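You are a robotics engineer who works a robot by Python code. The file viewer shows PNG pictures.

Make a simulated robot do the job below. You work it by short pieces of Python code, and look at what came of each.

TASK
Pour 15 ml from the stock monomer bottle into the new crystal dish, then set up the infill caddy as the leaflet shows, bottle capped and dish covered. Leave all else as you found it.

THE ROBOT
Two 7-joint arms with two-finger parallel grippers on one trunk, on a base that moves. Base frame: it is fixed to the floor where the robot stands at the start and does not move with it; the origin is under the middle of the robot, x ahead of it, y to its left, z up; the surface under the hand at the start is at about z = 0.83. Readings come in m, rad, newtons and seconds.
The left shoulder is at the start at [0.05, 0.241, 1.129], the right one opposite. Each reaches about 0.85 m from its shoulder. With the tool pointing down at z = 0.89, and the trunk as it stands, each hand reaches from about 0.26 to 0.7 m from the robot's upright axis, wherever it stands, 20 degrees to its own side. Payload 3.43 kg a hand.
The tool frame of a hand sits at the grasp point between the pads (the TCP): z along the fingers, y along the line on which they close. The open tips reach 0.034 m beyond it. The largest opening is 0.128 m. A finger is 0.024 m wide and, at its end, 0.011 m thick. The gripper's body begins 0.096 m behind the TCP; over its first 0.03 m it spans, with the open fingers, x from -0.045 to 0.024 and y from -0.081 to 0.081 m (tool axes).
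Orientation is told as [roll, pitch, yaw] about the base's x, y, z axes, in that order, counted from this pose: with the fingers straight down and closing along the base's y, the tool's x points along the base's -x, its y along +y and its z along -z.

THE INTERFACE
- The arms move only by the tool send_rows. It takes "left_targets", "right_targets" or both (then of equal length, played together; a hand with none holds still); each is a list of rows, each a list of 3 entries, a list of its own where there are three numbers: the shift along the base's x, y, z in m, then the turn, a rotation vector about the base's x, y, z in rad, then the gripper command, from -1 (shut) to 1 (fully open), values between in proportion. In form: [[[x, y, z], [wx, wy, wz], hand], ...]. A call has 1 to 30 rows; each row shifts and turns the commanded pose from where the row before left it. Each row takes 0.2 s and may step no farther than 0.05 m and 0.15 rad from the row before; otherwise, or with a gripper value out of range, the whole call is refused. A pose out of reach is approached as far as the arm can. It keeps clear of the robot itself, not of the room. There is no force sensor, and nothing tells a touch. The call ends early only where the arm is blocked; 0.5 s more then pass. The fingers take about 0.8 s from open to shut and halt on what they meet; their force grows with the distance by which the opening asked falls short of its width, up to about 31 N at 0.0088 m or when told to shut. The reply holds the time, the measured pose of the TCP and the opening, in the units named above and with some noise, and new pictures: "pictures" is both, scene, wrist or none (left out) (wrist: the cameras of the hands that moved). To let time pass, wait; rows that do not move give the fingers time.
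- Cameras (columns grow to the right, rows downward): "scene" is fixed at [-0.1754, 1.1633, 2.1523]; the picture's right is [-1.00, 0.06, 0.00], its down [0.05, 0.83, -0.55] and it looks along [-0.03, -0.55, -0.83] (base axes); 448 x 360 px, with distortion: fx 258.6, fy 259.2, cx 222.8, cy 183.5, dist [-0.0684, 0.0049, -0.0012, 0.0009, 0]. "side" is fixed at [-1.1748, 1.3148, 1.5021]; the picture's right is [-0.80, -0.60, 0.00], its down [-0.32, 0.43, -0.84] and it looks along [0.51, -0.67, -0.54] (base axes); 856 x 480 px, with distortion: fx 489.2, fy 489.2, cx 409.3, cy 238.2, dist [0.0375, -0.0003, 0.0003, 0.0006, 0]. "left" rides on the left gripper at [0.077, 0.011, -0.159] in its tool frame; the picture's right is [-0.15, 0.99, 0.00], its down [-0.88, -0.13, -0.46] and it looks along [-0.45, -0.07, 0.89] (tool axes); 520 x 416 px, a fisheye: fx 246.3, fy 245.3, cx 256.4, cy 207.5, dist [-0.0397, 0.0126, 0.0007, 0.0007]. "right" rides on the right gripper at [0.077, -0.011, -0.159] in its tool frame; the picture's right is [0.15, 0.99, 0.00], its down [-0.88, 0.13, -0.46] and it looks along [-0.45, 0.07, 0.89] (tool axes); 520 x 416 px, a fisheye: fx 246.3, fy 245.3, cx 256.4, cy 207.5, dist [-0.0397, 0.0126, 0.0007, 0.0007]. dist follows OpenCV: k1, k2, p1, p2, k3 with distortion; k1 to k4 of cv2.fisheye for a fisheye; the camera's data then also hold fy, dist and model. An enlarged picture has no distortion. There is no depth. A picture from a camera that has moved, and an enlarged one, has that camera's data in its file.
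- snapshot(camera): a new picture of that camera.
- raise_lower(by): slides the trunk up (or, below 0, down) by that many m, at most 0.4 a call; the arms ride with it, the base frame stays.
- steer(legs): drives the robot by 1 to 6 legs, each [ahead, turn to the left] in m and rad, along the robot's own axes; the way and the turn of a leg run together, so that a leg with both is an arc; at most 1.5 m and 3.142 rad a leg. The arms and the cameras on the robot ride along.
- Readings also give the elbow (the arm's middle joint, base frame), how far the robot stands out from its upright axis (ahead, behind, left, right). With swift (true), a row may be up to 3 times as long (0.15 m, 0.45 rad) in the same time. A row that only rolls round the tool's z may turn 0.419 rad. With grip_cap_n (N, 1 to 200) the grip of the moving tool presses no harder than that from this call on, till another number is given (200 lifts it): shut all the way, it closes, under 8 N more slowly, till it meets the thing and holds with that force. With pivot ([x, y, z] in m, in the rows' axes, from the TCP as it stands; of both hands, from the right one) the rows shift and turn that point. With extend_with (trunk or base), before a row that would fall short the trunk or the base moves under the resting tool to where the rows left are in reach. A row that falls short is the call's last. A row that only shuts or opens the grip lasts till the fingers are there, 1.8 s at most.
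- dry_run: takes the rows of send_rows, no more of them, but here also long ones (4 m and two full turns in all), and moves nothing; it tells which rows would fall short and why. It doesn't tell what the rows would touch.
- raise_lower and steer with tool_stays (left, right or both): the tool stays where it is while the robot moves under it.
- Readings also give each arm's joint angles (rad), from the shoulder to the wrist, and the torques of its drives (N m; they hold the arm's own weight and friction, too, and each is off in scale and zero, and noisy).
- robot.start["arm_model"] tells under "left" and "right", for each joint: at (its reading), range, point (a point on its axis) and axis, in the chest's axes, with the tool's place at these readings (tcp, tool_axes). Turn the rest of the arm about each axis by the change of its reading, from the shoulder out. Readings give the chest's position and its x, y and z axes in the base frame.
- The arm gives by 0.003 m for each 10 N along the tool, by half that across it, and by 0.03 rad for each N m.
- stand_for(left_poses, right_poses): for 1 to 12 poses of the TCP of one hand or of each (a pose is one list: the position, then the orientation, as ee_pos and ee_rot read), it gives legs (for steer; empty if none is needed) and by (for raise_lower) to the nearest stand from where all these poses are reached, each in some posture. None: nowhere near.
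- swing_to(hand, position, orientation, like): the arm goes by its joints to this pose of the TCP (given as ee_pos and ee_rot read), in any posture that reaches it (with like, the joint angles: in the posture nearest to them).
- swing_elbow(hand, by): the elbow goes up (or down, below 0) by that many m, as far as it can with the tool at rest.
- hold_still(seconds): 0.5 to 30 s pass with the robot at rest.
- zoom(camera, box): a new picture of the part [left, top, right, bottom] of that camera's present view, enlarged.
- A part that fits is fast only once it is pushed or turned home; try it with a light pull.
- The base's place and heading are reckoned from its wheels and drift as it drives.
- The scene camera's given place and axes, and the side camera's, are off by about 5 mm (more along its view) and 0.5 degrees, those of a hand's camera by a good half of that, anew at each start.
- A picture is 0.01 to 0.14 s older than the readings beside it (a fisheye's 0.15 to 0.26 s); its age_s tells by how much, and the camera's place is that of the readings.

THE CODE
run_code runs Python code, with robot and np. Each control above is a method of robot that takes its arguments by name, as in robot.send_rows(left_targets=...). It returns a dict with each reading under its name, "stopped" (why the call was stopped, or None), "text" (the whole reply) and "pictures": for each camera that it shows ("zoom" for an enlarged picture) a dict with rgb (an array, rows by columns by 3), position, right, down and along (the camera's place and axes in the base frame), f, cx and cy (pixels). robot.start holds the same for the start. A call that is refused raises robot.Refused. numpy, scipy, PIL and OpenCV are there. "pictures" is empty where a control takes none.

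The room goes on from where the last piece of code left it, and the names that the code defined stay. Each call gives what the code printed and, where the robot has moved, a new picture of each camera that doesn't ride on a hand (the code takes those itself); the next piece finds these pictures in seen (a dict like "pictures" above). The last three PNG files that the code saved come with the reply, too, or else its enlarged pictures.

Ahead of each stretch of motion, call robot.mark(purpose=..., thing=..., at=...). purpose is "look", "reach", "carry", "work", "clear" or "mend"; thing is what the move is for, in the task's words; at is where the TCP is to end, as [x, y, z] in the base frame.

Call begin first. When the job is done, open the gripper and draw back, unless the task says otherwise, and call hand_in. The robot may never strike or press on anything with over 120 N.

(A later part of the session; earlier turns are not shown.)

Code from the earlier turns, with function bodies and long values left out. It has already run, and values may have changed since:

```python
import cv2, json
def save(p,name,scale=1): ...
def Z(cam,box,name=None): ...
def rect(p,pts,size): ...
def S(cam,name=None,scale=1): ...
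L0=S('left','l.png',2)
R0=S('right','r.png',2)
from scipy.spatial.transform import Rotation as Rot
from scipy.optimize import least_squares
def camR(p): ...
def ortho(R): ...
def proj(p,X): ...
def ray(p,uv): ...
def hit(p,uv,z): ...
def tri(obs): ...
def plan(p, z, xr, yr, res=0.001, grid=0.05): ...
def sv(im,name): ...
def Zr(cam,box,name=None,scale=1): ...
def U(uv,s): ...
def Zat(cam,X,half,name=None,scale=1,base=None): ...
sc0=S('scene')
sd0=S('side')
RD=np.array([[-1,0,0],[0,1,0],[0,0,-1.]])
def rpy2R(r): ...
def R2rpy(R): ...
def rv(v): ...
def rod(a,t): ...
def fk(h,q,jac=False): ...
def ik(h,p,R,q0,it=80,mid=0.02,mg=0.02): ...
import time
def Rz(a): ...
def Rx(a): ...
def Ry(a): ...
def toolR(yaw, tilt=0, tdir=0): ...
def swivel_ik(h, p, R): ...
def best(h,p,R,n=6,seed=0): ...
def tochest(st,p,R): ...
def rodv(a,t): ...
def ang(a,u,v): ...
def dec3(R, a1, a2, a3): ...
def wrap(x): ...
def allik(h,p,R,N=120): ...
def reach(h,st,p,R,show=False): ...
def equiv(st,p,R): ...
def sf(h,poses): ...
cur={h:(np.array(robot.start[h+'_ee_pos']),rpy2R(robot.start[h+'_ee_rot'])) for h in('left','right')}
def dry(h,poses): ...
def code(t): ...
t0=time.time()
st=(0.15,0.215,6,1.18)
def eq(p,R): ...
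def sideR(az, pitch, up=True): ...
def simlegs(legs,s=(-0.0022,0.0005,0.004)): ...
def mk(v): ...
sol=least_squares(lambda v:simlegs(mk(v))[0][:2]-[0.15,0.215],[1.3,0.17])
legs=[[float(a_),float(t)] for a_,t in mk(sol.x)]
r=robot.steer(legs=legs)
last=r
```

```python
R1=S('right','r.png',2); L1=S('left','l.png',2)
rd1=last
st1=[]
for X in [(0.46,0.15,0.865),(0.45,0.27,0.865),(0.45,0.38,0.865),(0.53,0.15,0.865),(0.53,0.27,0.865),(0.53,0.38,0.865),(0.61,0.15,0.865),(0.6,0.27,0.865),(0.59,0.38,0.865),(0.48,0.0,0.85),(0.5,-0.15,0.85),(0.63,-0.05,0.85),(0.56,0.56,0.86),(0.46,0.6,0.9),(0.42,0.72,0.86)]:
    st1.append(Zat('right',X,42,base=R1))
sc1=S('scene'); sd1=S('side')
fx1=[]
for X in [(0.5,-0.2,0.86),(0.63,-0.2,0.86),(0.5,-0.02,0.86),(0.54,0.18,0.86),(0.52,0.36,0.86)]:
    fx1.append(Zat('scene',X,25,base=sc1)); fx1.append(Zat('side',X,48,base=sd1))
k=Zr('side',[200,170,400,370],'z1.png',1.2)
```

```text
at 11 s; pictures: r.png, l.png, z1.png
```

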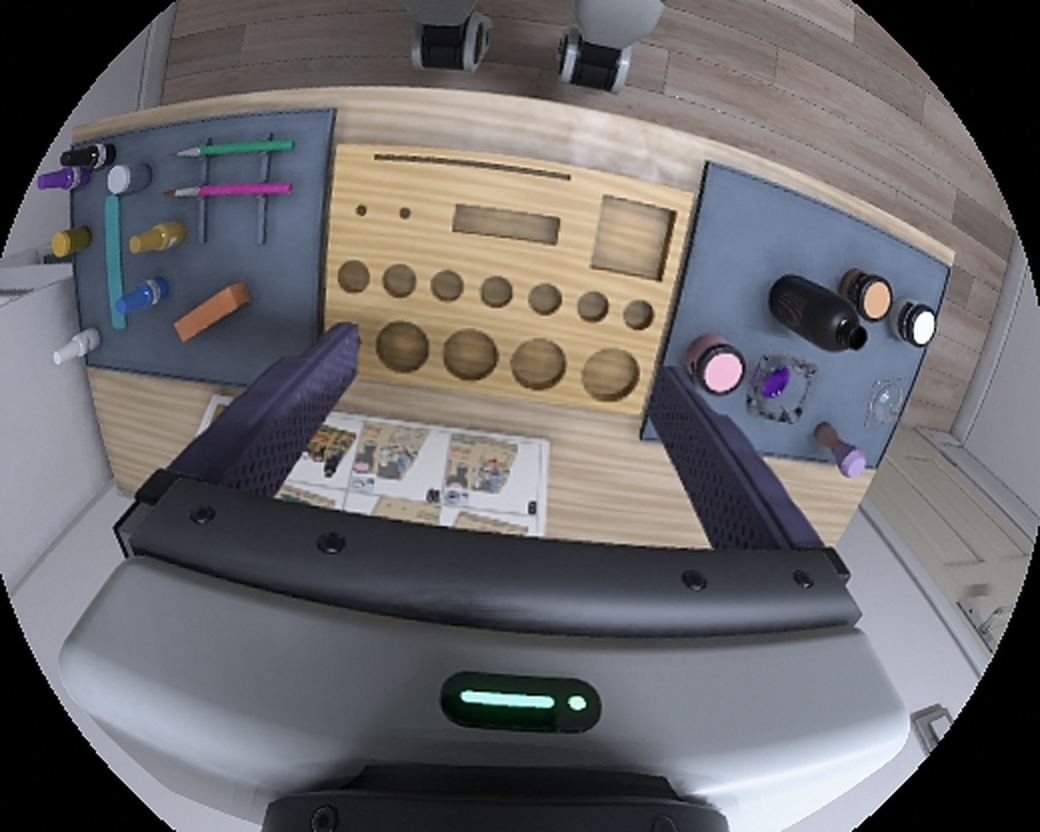

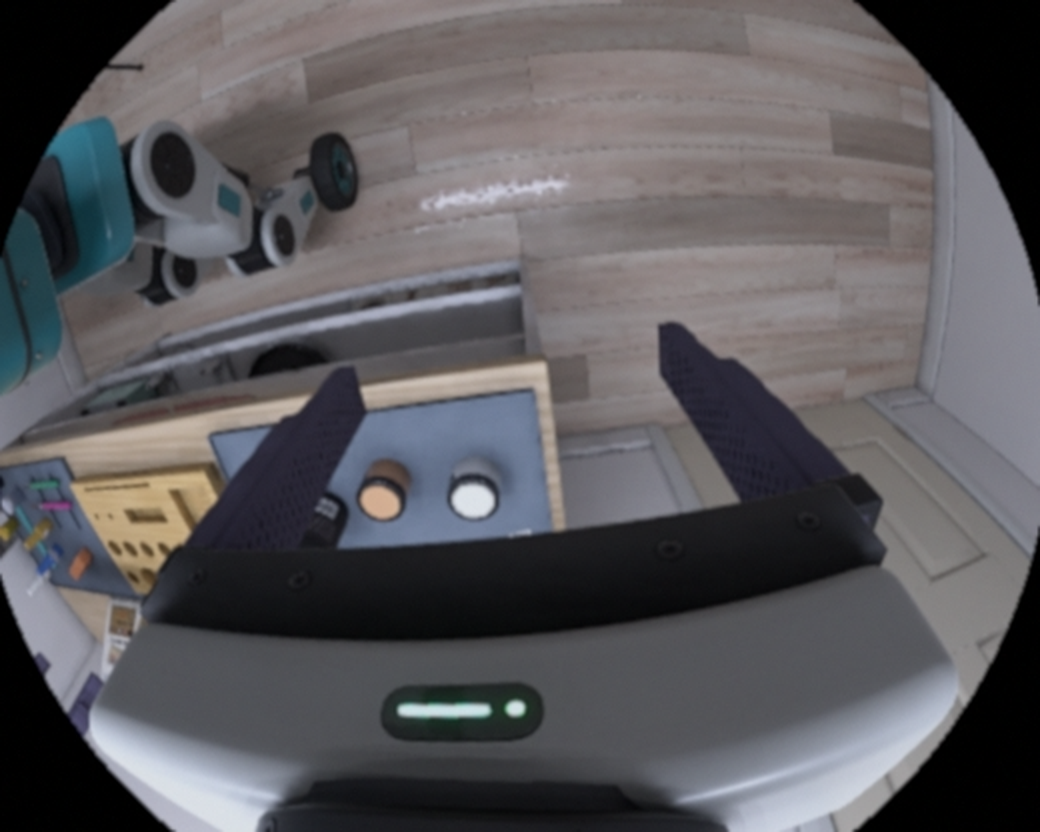

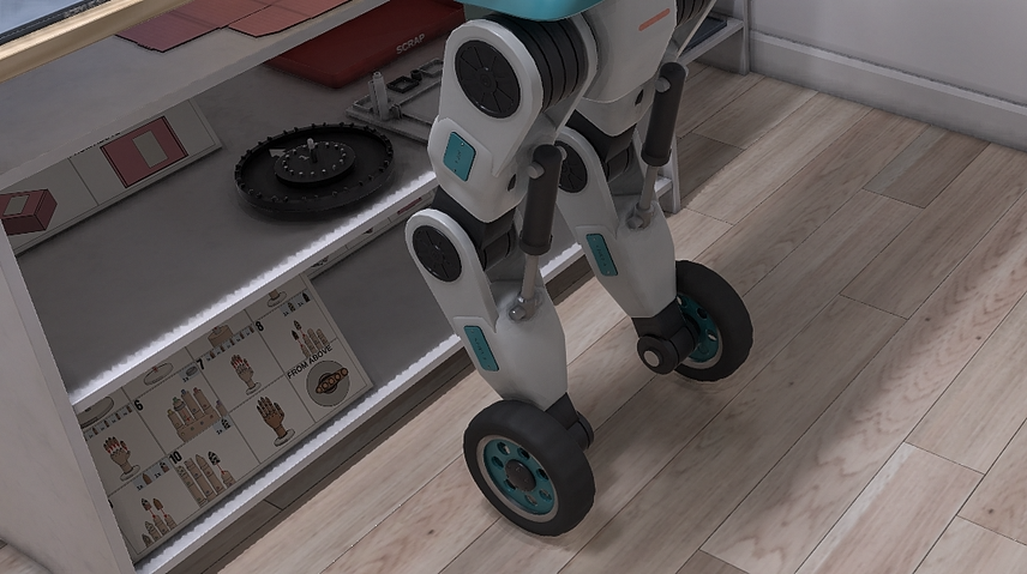

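```python
def upd(r):
    global last
    last=r
    for h in('left','right'): cur[h]=(np.array(r[h+'_ee_pos']),rpy2R(r[h+'_ee_rot']))
upd(last)
def eq2(st,p,R):
    pc,Rc=tochest(st,p,R); Rb=np.array(last['chest axes']).T; return np.array(last['chest position'])+Rb@pc,ortho(Rb)@Rc
st=(0.08,0.2,-11,1.18)
for az,pt in((50,25),(65,25),(65,15),(80,20)):
  for up in (True,False):
    P,R=eq2(st,(0.588,0.397,0.91),sideR(az,pt,up))
    print(az,pt,up,reach('right',st,(0.588,0.397,0.91),sideR(az,pt,up)),dry('right',[(P,R)])['text'][:230])
print(dry('left',[eq2(st,(0.715,0.66,0.87),toolR(0))])['text'])
```

```text
50 25 True 0.31 right hand would fall short: row 1 (row 1: the arm would meet the robot's body; short by 0.007 m and 0.052 rad; another posture of the arm reaches the last pose; with extend_with the robot looks for a place from which the rows are
50 25 False 0.31 every row is in reach
65 25 True 0.35 every row is in reach
65 25 False 0.35 every row is in reach
65 15 True 0.38 every row is in reach
65 15 False 0.38 every row is in reach
80 20 True 0.31 every row is in reach
80 20 False 0.31 every row is in reach
every row is in reach
at 11 s; pictures: scene, side
```

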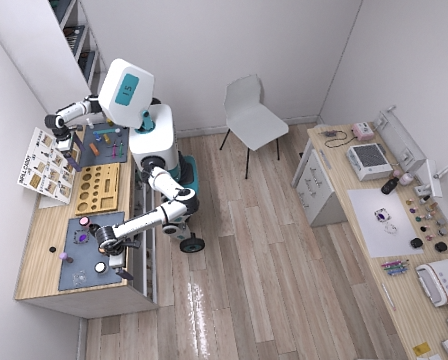

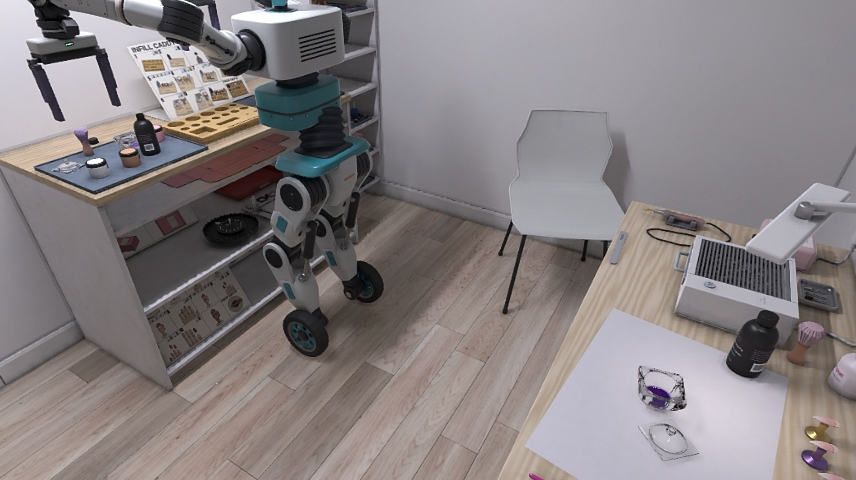

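```python
robot.mark(purpose='reach',thing='stock monomer bottle',at=[0.465,0.595,0.91])
r=robot.steer(legs=[[0.0,-0.285]]); print(r['text']); upd(r); rd2=r
R2=S('right','r.png',2); L2=S('left','l.png',2)
```

```text
t: 13.0
left_ee_pos: [0.3585, 0.7621, 1.1273]
left_ee_rot: [0.0, 0.0, -0.189]
left_finger_gap: 0.128
left_joint angles: [0.918, 2.309, -0.813, 1.744, 2.033, -1.717, -0.367]
left_joint torques: [-0.76, 11.98, 7.25, -2.06, 0.0, 0.07, -0.02]
left_elbow: [0.0708, 0.6965, 1.3119]
right_ee_pos: [0.5168, 0.1519, 1.1577]
right_ee_rot: [0.001, 0.0, -0.188]
right_finger_gap: 0.1278
right_joint angles: [1.824, -0.002, -1.192, 1.223, 1.696, -2.005, 1.3]
right_joint torques: [14.49, 1.86, 5.5, -1.34, -0.02, 0.06, -0.26]
right_elbow: [0.3786, -0.0828, 1.2647]
trunk travel left (down, up): [-0.351, 0.05]
robot x, y, heading: [0.0771, 0.2035, -0.185]
stands out: [0.485, 0.28, 0.683, 0.298]
chest position: [0.0796, 0.2021, 1.1798]
chest axes: [[0.9825, -0.1865, -0.0001], [0.1865, 0.9825, 0.0002], [0.0, -0.0002, 1.0]]
at 13 s; pictures: scene, side, r.png, l.png
```

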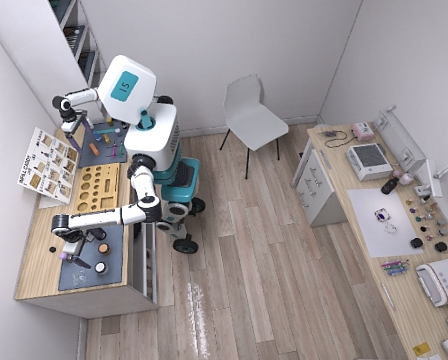

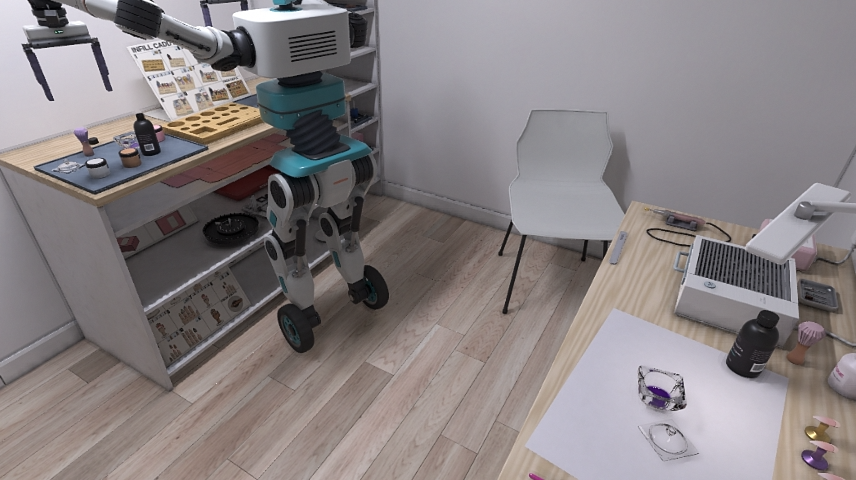

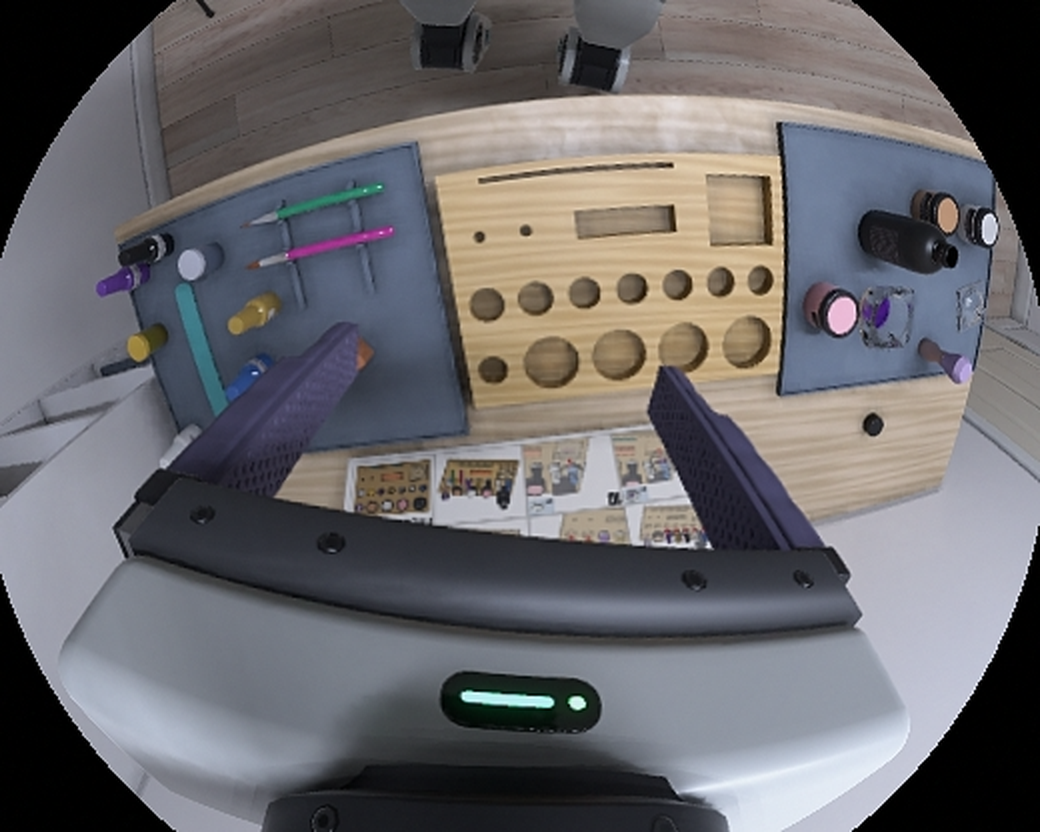

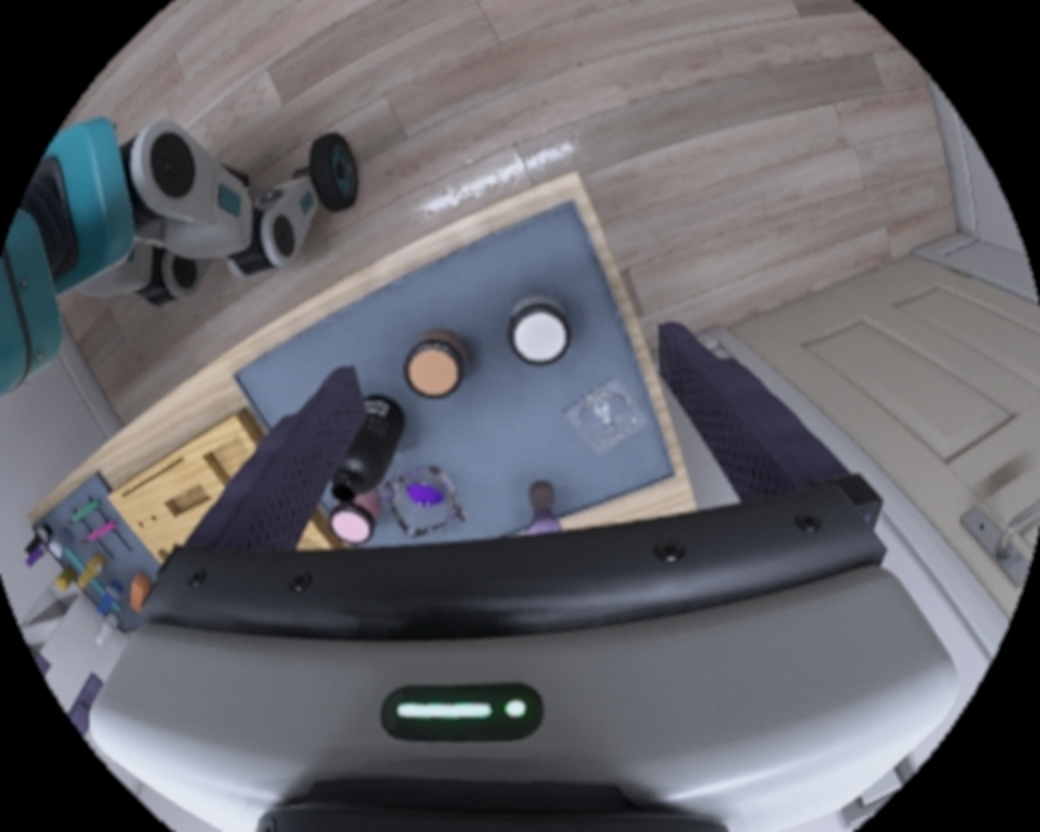

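```python
st2=[]
for X in [(0.46,0.15,0.865),(0.45,0.27,0.865),(0.45,0.38,0.865),(0.53,0.15,0.865),(0.53,0.27,0.865),(0.53,0.38,0.865),(0.61,0.15,0.865),(0.6,0.27,0.865),(0.59,0.38,0.865),(0.48,0.0,0.85),(0.48,-0.15,0.85),(0.47,-0.26,0.87),(0.58,-0.2,0.85),(0.55,-0.08,0.87),(0.56,0.56,0.86),(0.46,0.6,0.9),(0.42,0.72,0.86),(0.71,0.65,0.84),(0.58,0.75,0.87)]:
    st2.append(Zat('right',X,42,base=R2))
lt2=[]
for X in [(0.42,0.67,0.87),(0.42,0.77,0.87),(0.53,0.81,0.85),(0.565,0.61,0.86),(0.46,0.59,0.92),(0.555,0.52,0.87),(0.6,0.72,0.85),(0.45,0.33,0.865),(0.5,0.2,0.865),(0.32,0.84,0.83),(0.36,0.46,0.83)]:
    lt2.append(Zat('left',X,42,base=L2))
sc2=S('scene'); sd2=S('side')
fx2=[]
for X in [(0.54,0.18,0.86),(0.52,0.36,0.86),(0.53,0.57,0.88),(0.45,0.73,0.86),(0.58,0.77,0.86)]:
    fx2.append(Zat('scene',X,25,base=sc2)); fx2.append(Zat('side',X,48,base=sd2))
def mosaic(ps,z,xr,yr,res,grid=0.05,P=lambda p:p):
    xs=np.arange(xr[1],xr[0],-res); ys=np.arange(yr[1],yr[0],-res)
    G=np.stack(list(np.meshgrid(xs,ys,indexing='ij'))+[np.full((len(xs),len(ys)),z)],-1)
    out=np.zeros(G.shape,np.uint8); bw=np.zeros(G.shape[:2])
    for p in ps:
        uv=proj(P(p),G).astype(np.float32); H,W=p['rgb'].shape[:2]
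        w=np.minimum(np.minimum(uv[...,0],W-1-uv[...,0]),np.minimum(uv[...,1],H-1-uv[...,1]))
        im=cv2.remap(p['rgb'].astype(np.uint8),uv[...,0],uv[...,1],cv2.INTER_LINEAR); m=w>bw; out[m]=im[m]; bw[m]=w[m]
    if grid:
        for x in np.arange(np.ceil(xr[0]/grid)*grid,xr[1],grid):
            r=int(round((xr[1]-x)/res)); cv2.line(out,(0,r),(12,r),(255,0,0),1); cv2.putText(out,'%.2f'%x,(0,r-2),0,0.4,(255,0,0),1)
        for y in np.arange(np.ceil(yr[0]/grid)*grid,yr[1],grid):
            c=int(round((yr[1]-y)/res)); cv2.line(out,(c,0),(c,12),(255,0,0),1); cv2.putText(out,'%.2f'%y,(c+2,12),0,0.4,(255,0,0),1)
    return out
sv(mosaic(st2,0.865,(0.38,0.68),(0.08,0.46),0.0004),'z1.png')
sv(mosaic(st1,0.865,(0.38,0.68),(0.08,0.46),0.0004),'z2.png')
save(lt2[3],'z3.png',2)
```

```text
at 13 s; pictures: z1.png, z2.png, z3.png
```

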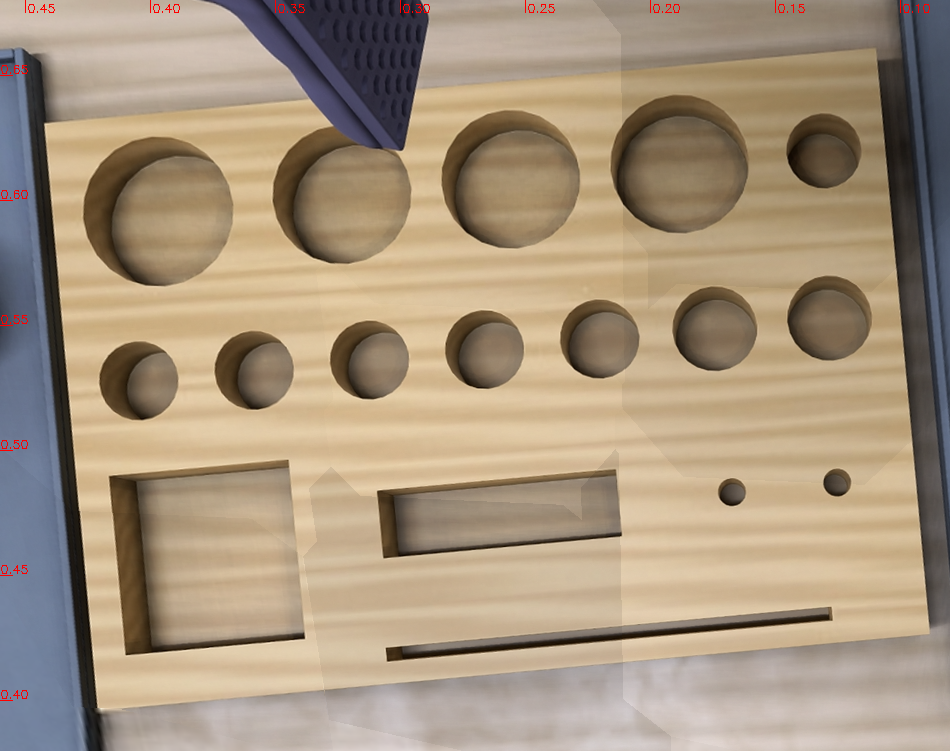

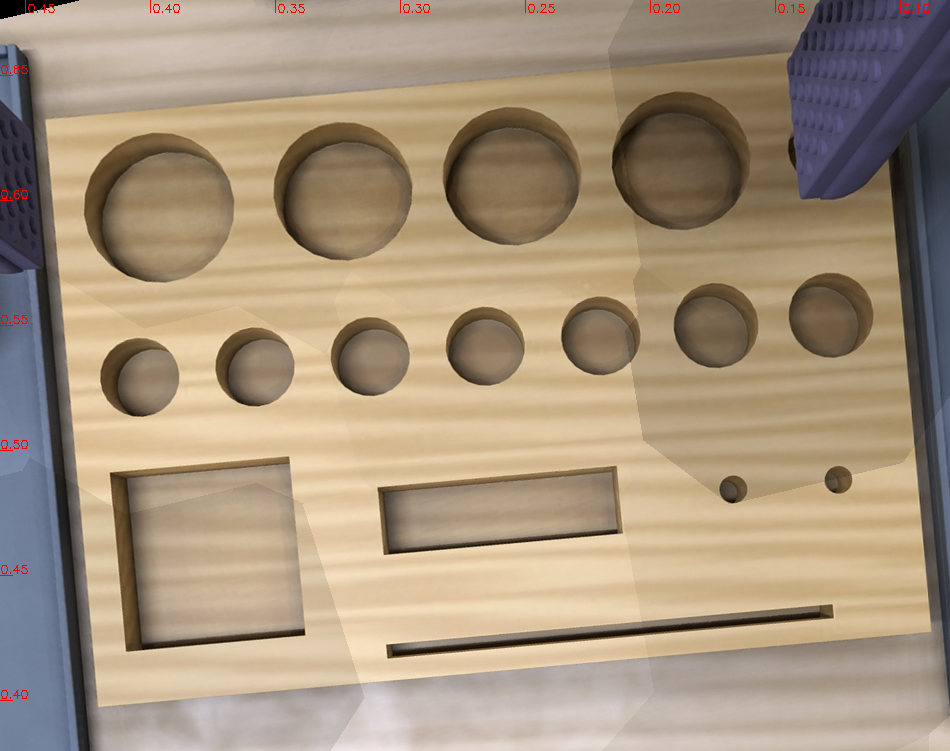

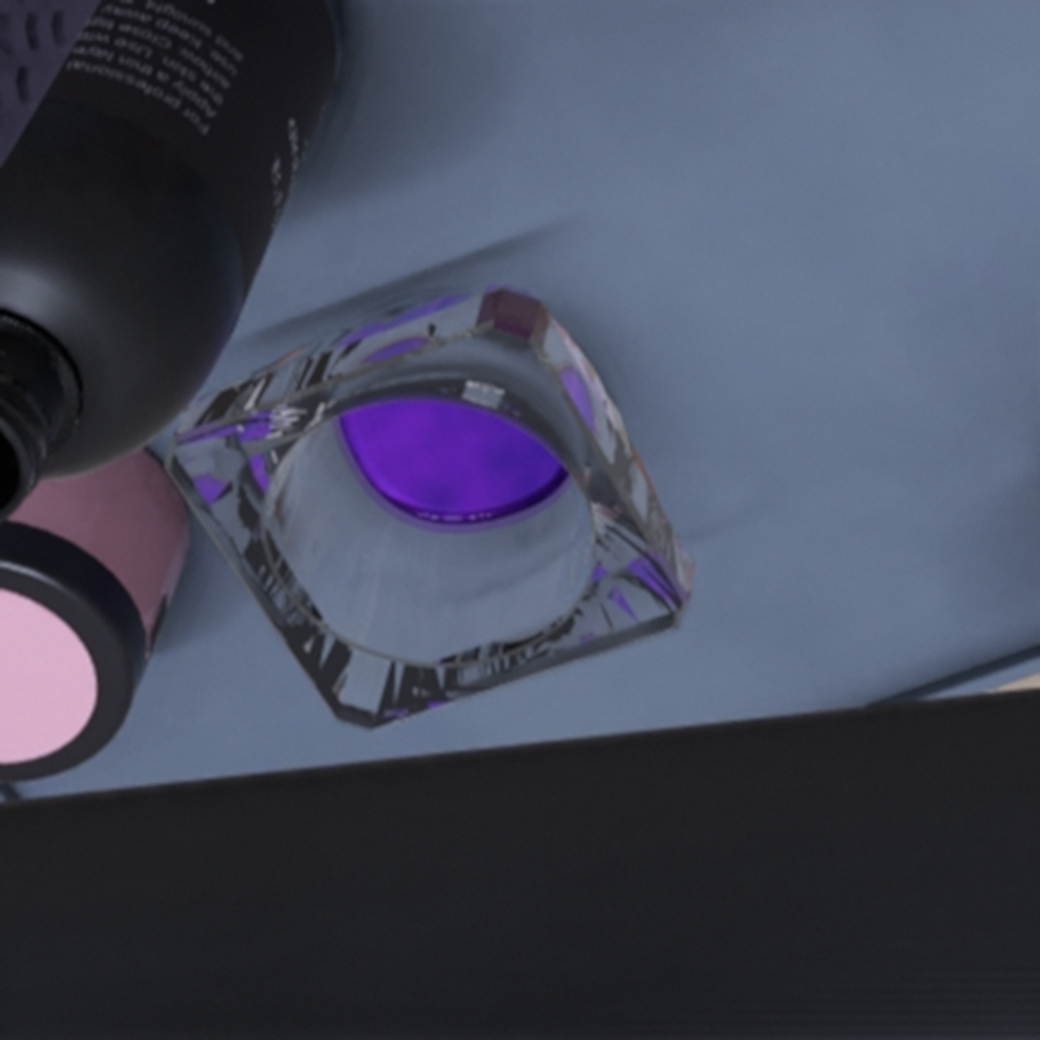

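```python
def poly(im,p,X,col=(255,0,0),s=1,closed=False,th=1):
    uv=(proj(p,X)+0.5)*s-0.5
    if np.abs(uv).max()>2e4: return
    cv2.polylines(im,[np.round(uv*16).astype(np.int32)],closed,col,th,cv2.LINE_AA,4)
def big(p,s=2): return cv2.resize(p['rgb'].astype(np.uint8),None,fx=s,fy=s,interpolation=cv2.INTER_CUBIC)
def seg(a,b,n=8): return np.linspace(np.array(a,float),np.array(b,float),n)
MOUNT={}
for h,p in(('left',L2),('right',R2)):
    P,R=cur[h]; print(h,R.T@(p['position']-P),(camR(p)@R))
ims=[]; FT={}
for h,b0 in(('left',L2),('right',R2)):
    P,R=cur[h]; row=[]
    for sg in(-1,1):
        z=Zat(h,P+R@[0,sg*0.064,0.015],40,base=b0); FT[h,sg]=z; im=big(z,1.3)
        poly(im,z,P+np.array([[0.012,sg*0.064,-0.03],[0.012,sg*0.064,0.034],[-0.012,sg*0.064,0.034],[-0.012,sg*0.064,-0.03]])@R.T,(255,255,0),1.3)
        poly(im,z,P+np.array([[0.012,sg*0.064,0.034],[0.012,sg*0.075,0.034],[0.012,sg*0.075,0.0]])@R.T,(0,255,0),1.3)
        row.append(im)
    sv(np.hstack(row),'z_%s.png'%h)
```

```text
left [ 0.0762  0.0122 -0.1581] [[-0.1465  0.9891 -0.0004]
 [-0.8808 -0.1305 -0.4552]
 [-0.4503 -0.0663  0.8904]]
right [ 0.0766 -0.0093 -0.1572] [[ 0.1441  0.9896 -0.0003]
 [-0.881   0.1282 -0.4554]
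 [-0.4506  0.0658  0.8903]]
at 13 s; pictures: z_left.png, z_right.png
```

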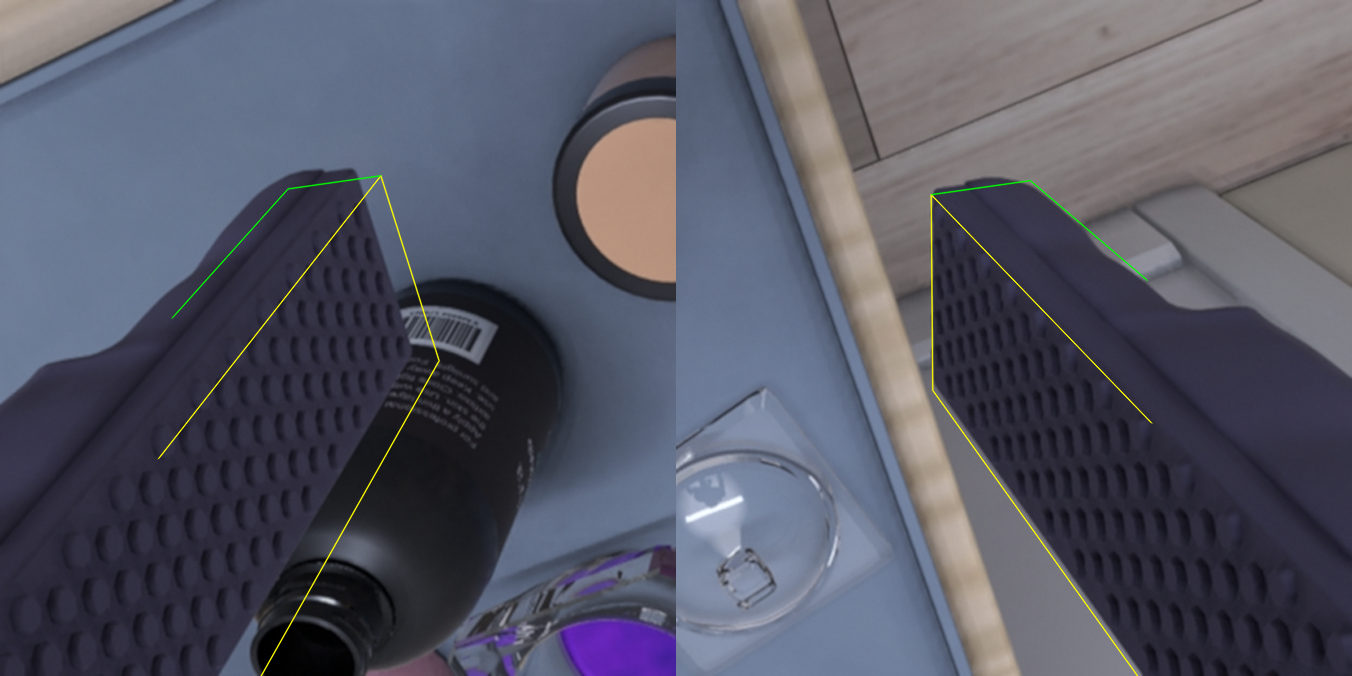

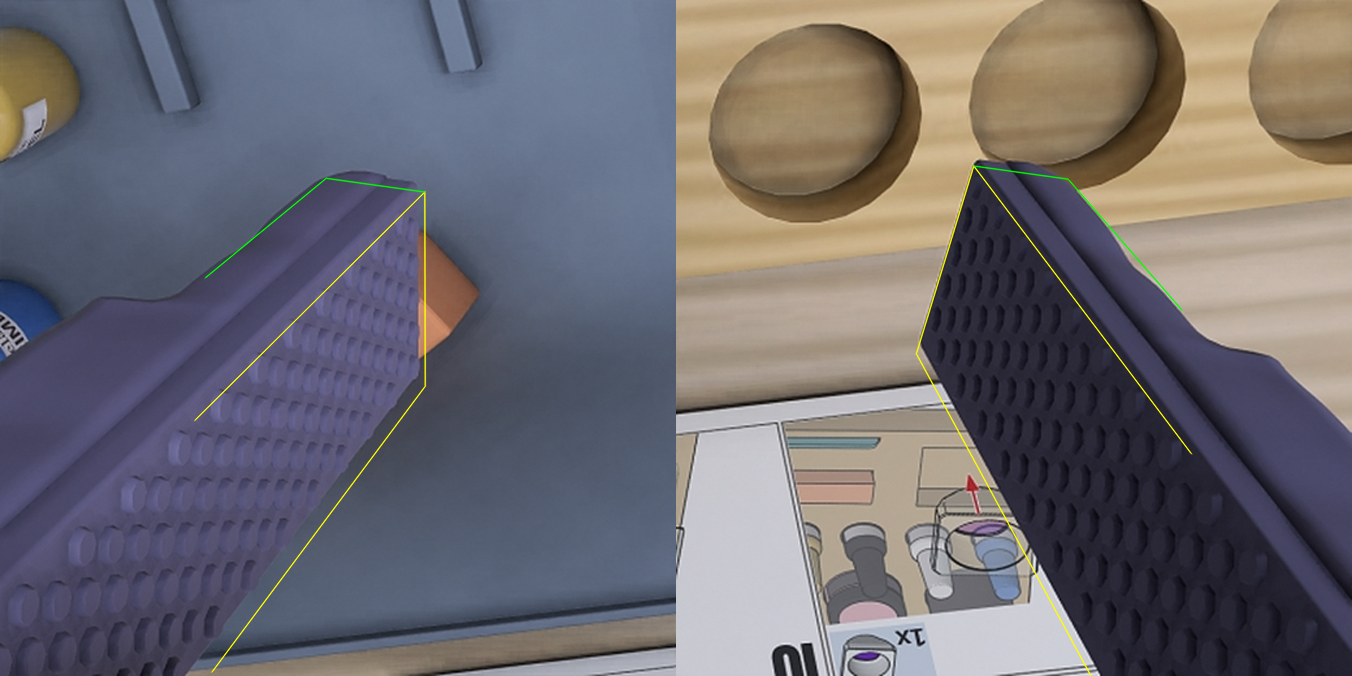

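```python
for h,ps in(('right',[(R0,robot.start),(R1,rd1),(R2,rd2)]),('left',[(L0,robot.start),(L1,rd1),(L2,rd2)])):
    for p,r in ps:
        P,R=np.array(r[h+'_ee_pos']),rpy2R(r[h+'_ee_rot']); print(h,R.T@(p['position']-P),(camR(p)@R).ravel())
from scipy.ndimage import map_coordinates, gaussian_filter
CAL={c:np.zeros(6) for c in('scene','side','left','right')}
def corr(p,cal=None,extra=None):
    c=(cal or CAL)[p['cam']]; q=dict(p); R=ortho(camR(p)); pos=np.asarray(p['position'])+R.T@c[3:]; R=rv(c[:3]).T@R
    if extra is not None:
        Re=rv(extra[:3]); pos=pos+extra[3:]; R=R@Re.T
    q['position']=pos; q['right'],q['down'],q['along']=R; return q
def prep(p):
    if 'fl' not in p: p['fl']=cv2.GaussianBlur(p['rgb'].astype(np.float32),(0,0),0.9)
    return p['fl']
def edges(p,q,X,Tn,w,thr=4.0,pol=0):
    # p picture, q its corrected camera, X model points, Tn tangents; pol +1: brighter toward the left normal
    uv=proj(q,X); t=proj(q,X+Tn*1e-4)-uv; t/=np.linalg.norm(t,axis=1,keepdims=True)+1e-12; n=np.c_[-t[:,1],t[:,0]]
    H,W=p['rgb'].shape[:2]; front=((X-q['position'])@q['along'])>0.02
    ok=front&(uv[:,0]>w+3)&(uv[:,0]<W-w-4)&(uv[:,1]>w+3)&(uv[:,1]<H-w-4)
    idx=np.where(ok)[0]
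    if len(idx)==0: return idx,np.zeros((0,2)),np.zeros((0,2))
    s=np.arange(-w-1,w+1.01,0.5); fl=prep(p); prof=0
    for o in(-1.5,0,1.5):
        pts=(uv[idx,None]+o*t[idx,None]+s[None,:,None]*n[idx,None]).astype(np.float32)
        prof=prof+cv2.remap(fl,pts[...,0],pts[...,1],cv2.INTER_CUBIC)/3
    d=prof[:,2:]-prof[:,:-2]; g=np.linalg.norm(d,axis=2)/np.sqrt(3); ss=s[1:-1]
    pol=np.broadcast_to(pol,len(X))[idx]
    g=np.where(pol[:,None]*d.sum(2)>=0,g,0)
    k=(g*(1-0.3*(ss/w)**2)).argmax(1); ar=np.arange(len(idx))
    for _ in range(2):
        k=np.clip(k,1,len(ss)-2); k=k+np.stack([g[ar,k-1],g[ar,k],g[ar,k+1]]).argmax(0)-1
    good=(k>0)&(k<len(ss)-1); k=np.clip(k,1,len(ss)-2); a_,b_,c_=g[ar,k-1],g[ar,k],g[ar,k+1]
    off=ss[k]+0.5*np.clip(0.5*(a_-c_)/np.minimum(a_-2*b_+c_,-1e-6),-1,1); good&=b_>thr
    return idx[good],(uv[idx]+off[:,None]*n[idx])[good],n[idx][good]
def circ(c,r,n=36,a0=0,a1=2*np.pi):
    a=np.linspace(a0,a1,n,endpoint=False)+ (a1-a0)/n/2; return np.array(c)+r*np.c_[np.cos(a),np.sin(a),0*a],np.c_[-np.sin(a),np.cos(a),0*a]
def line(a,b,n=8,m=0.08):
    a,b=np.array(a,float),np.array(b,float); t=np.linspace(m,1-m,n)[:,None]; return a+(b-a)*t,np.tile((b-a)/np.linalg.norm(b-a),(n,1))
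def rectc(cx,cy,z,hx,hy,nx=8,ny=8):
    C=[(cx-hx,cy-hy,z),(cx+hx,cy-hy,z),(cx+hx,cy+hy,z),(cx-hx,cy+hy,z)]
    L=[line(C[i],C[(i+1)%4],(nx,ny)[i%2]) for i in range(4)]; return np.vstack([l[0] for l in L]),np.vstack([l[1] for l in L])
def px2(c,r): return np.array([0.68-r*0.0004,0.46-c*0.0004])
O=np.mean([px2(*c) for c in[(44,124),(876,48),(930,634),(98,710)]],0); A0=np.arctan2(76,832); R2d=Rz(A0)[:2,:2]
loc=lambda c,r:R2d.T@(px2(c,r)-O)
HC=dict(bottle=(158,211,74.5),pink=(342,195,69),white=(511,179,69),peach=(679.5,164,69),dust=(823.5,151,37),g1=(139,380.5,39),g2=(254.5,370,39),g3=(369.5,360,39),g4=(484.5,349,39),g5=(600,338.5,39),p1=(715,328.5,42),p2=(830,318,42),b1=(732,492,13.5),b2=(837,482.5,13.5))
HR=dict(dish=[(109,477),(288.5,460),(305,638),(126,655)],buffer=[(377,491),(616,469.5),(622,536),(384,558)],slot=[(386,648),(831,607),(832,620),(387,661)],outer=[(44,124),(876,48),(930,634),(98,710)])
PR={'cad':np.array([O[0],O[1],0.865,A0])}
for k,v in HC.items(): PR['h_'+k]=np.r_[loc(*v[:2]),v[2]*0.0004]
for k,v in HR.items():
    L=np.array([loc(*c) for c in v]); m=L.mean(0); PR['r_'+k]=np.r_[m,np.abs(L-m).mean(0)]
for k,v in PR.items(): print(k,v)
for p,c in((sc0,'scene'),(sd0,'side'),(sc1,'scene'),(sd1,'side'),(sc2,'scene'),(sd2,'side'),(R0,'right'),(R1,'right'),(R2,'right'),(L0,'left'),(L1,'left'),(L2,'left')): p['cam']=c
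def sheet(ims,cols=3,w=None):
    H=max(i.shape[0] for i in ims); W=max(i.shape[1] for i in ims); rows=(len(ims)+cols-1)//cols; o=np.zeros((H*rows,W*cols,3),np.uint8)
    for n,i in enumerate(ims): o[n//cols*H:n//cols*H+i.shape[0],n%cols*W:n%cols*W+i.shape[1]]=i
    return o
sv(sheet([big(p,1) for p in lt2[:9]]),'z1.png'); sv(sheet([big(p,1) for p in st2[10:19]]),'z2.png'); sv(sheet([big(p,1) for p in fx2[0:10:2]]+[big(p,0.52) for p in fx2[1:10:2]],3),'z3.png')
```

```text
right [ 0.0772 -0.0128 -0.1583] [ 0.1464  0.9891 -0.0015 -0.8818  0.1298 -0.4534 -0.4484  0.0678  0.8912]
right [ 0.0768 -0.011  -0.1587] [ 0.1471  0.9891  0.0001 -0.8805  0.131  -0.4556 -0.4508  0.0671  0.8901]
right [ 0.0766 -0.0093 -0.1572] [ 0.1441  0.9896 -0.0003 -0.881   0.1282 -0.4554 -0.4506  0.0658  0.8903]
left [ 0.0779  0.0128 -0.1585] [-0.1446  0.9894 -0.0006 -0.8802 -0.1289 -0.4569 -0.4521 -0.0654  0.8895]
left [ 0.0784  0.0136 -0.1579] [-0.1472  0.9891  0.0025 -0.8806 -0.1299 -0.4557 -0.4505 -0.0692  0.8902]
left [ 0.0762  0.0122 -0.1581] [-0.1465  0.9891 -0.0004 -0.8808 -0.1305 -0.4552 -0.4503 -0.0663  0.8904]
cad [0.5284 0.2652 0.865  0.0911]
h_bottle [0.0789 0.1249 0.0298]
h_pink [0.0786 0.0511 0.0276]
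h_white [ 0.0788 -0.0168  0.0276]
h_peach [ 0.0786 -0.0845  0.0276]
h_dust [ 0.0786 -0.1423  0.0148]
h_g1 [0.0121 0.1387 0.0156]
h_g2 [0.012  0.0923 0.0156]
h_g3 [0.0118 0.0461 0.0156]
h_g4 [ 0.012  -0.0001  0.0156]
h_g5 [ 0.012  -0.0465  0.0156]
h_p1 [ 0.0118 -0.0927  0.0168]
h_p2 [ 0.0118 -0.1389  0.0168]
h_b1 [-0.0539 -0.0935  0.0054]
h_b2 [-0.054  -0.1357  0.0054]
r_dish [-0.0609  0.118   0.0358  0.036 ]
r_buffer [-0.0541 -0.0002  0.0134  0.0479]
r_slot [-0.106  -0.0393  0.0026  0.0894]
r_outer [-0.     -0.      0.1177  0.1671]
at 13 s; pictures: z1.png, z2.png, z3.png
```

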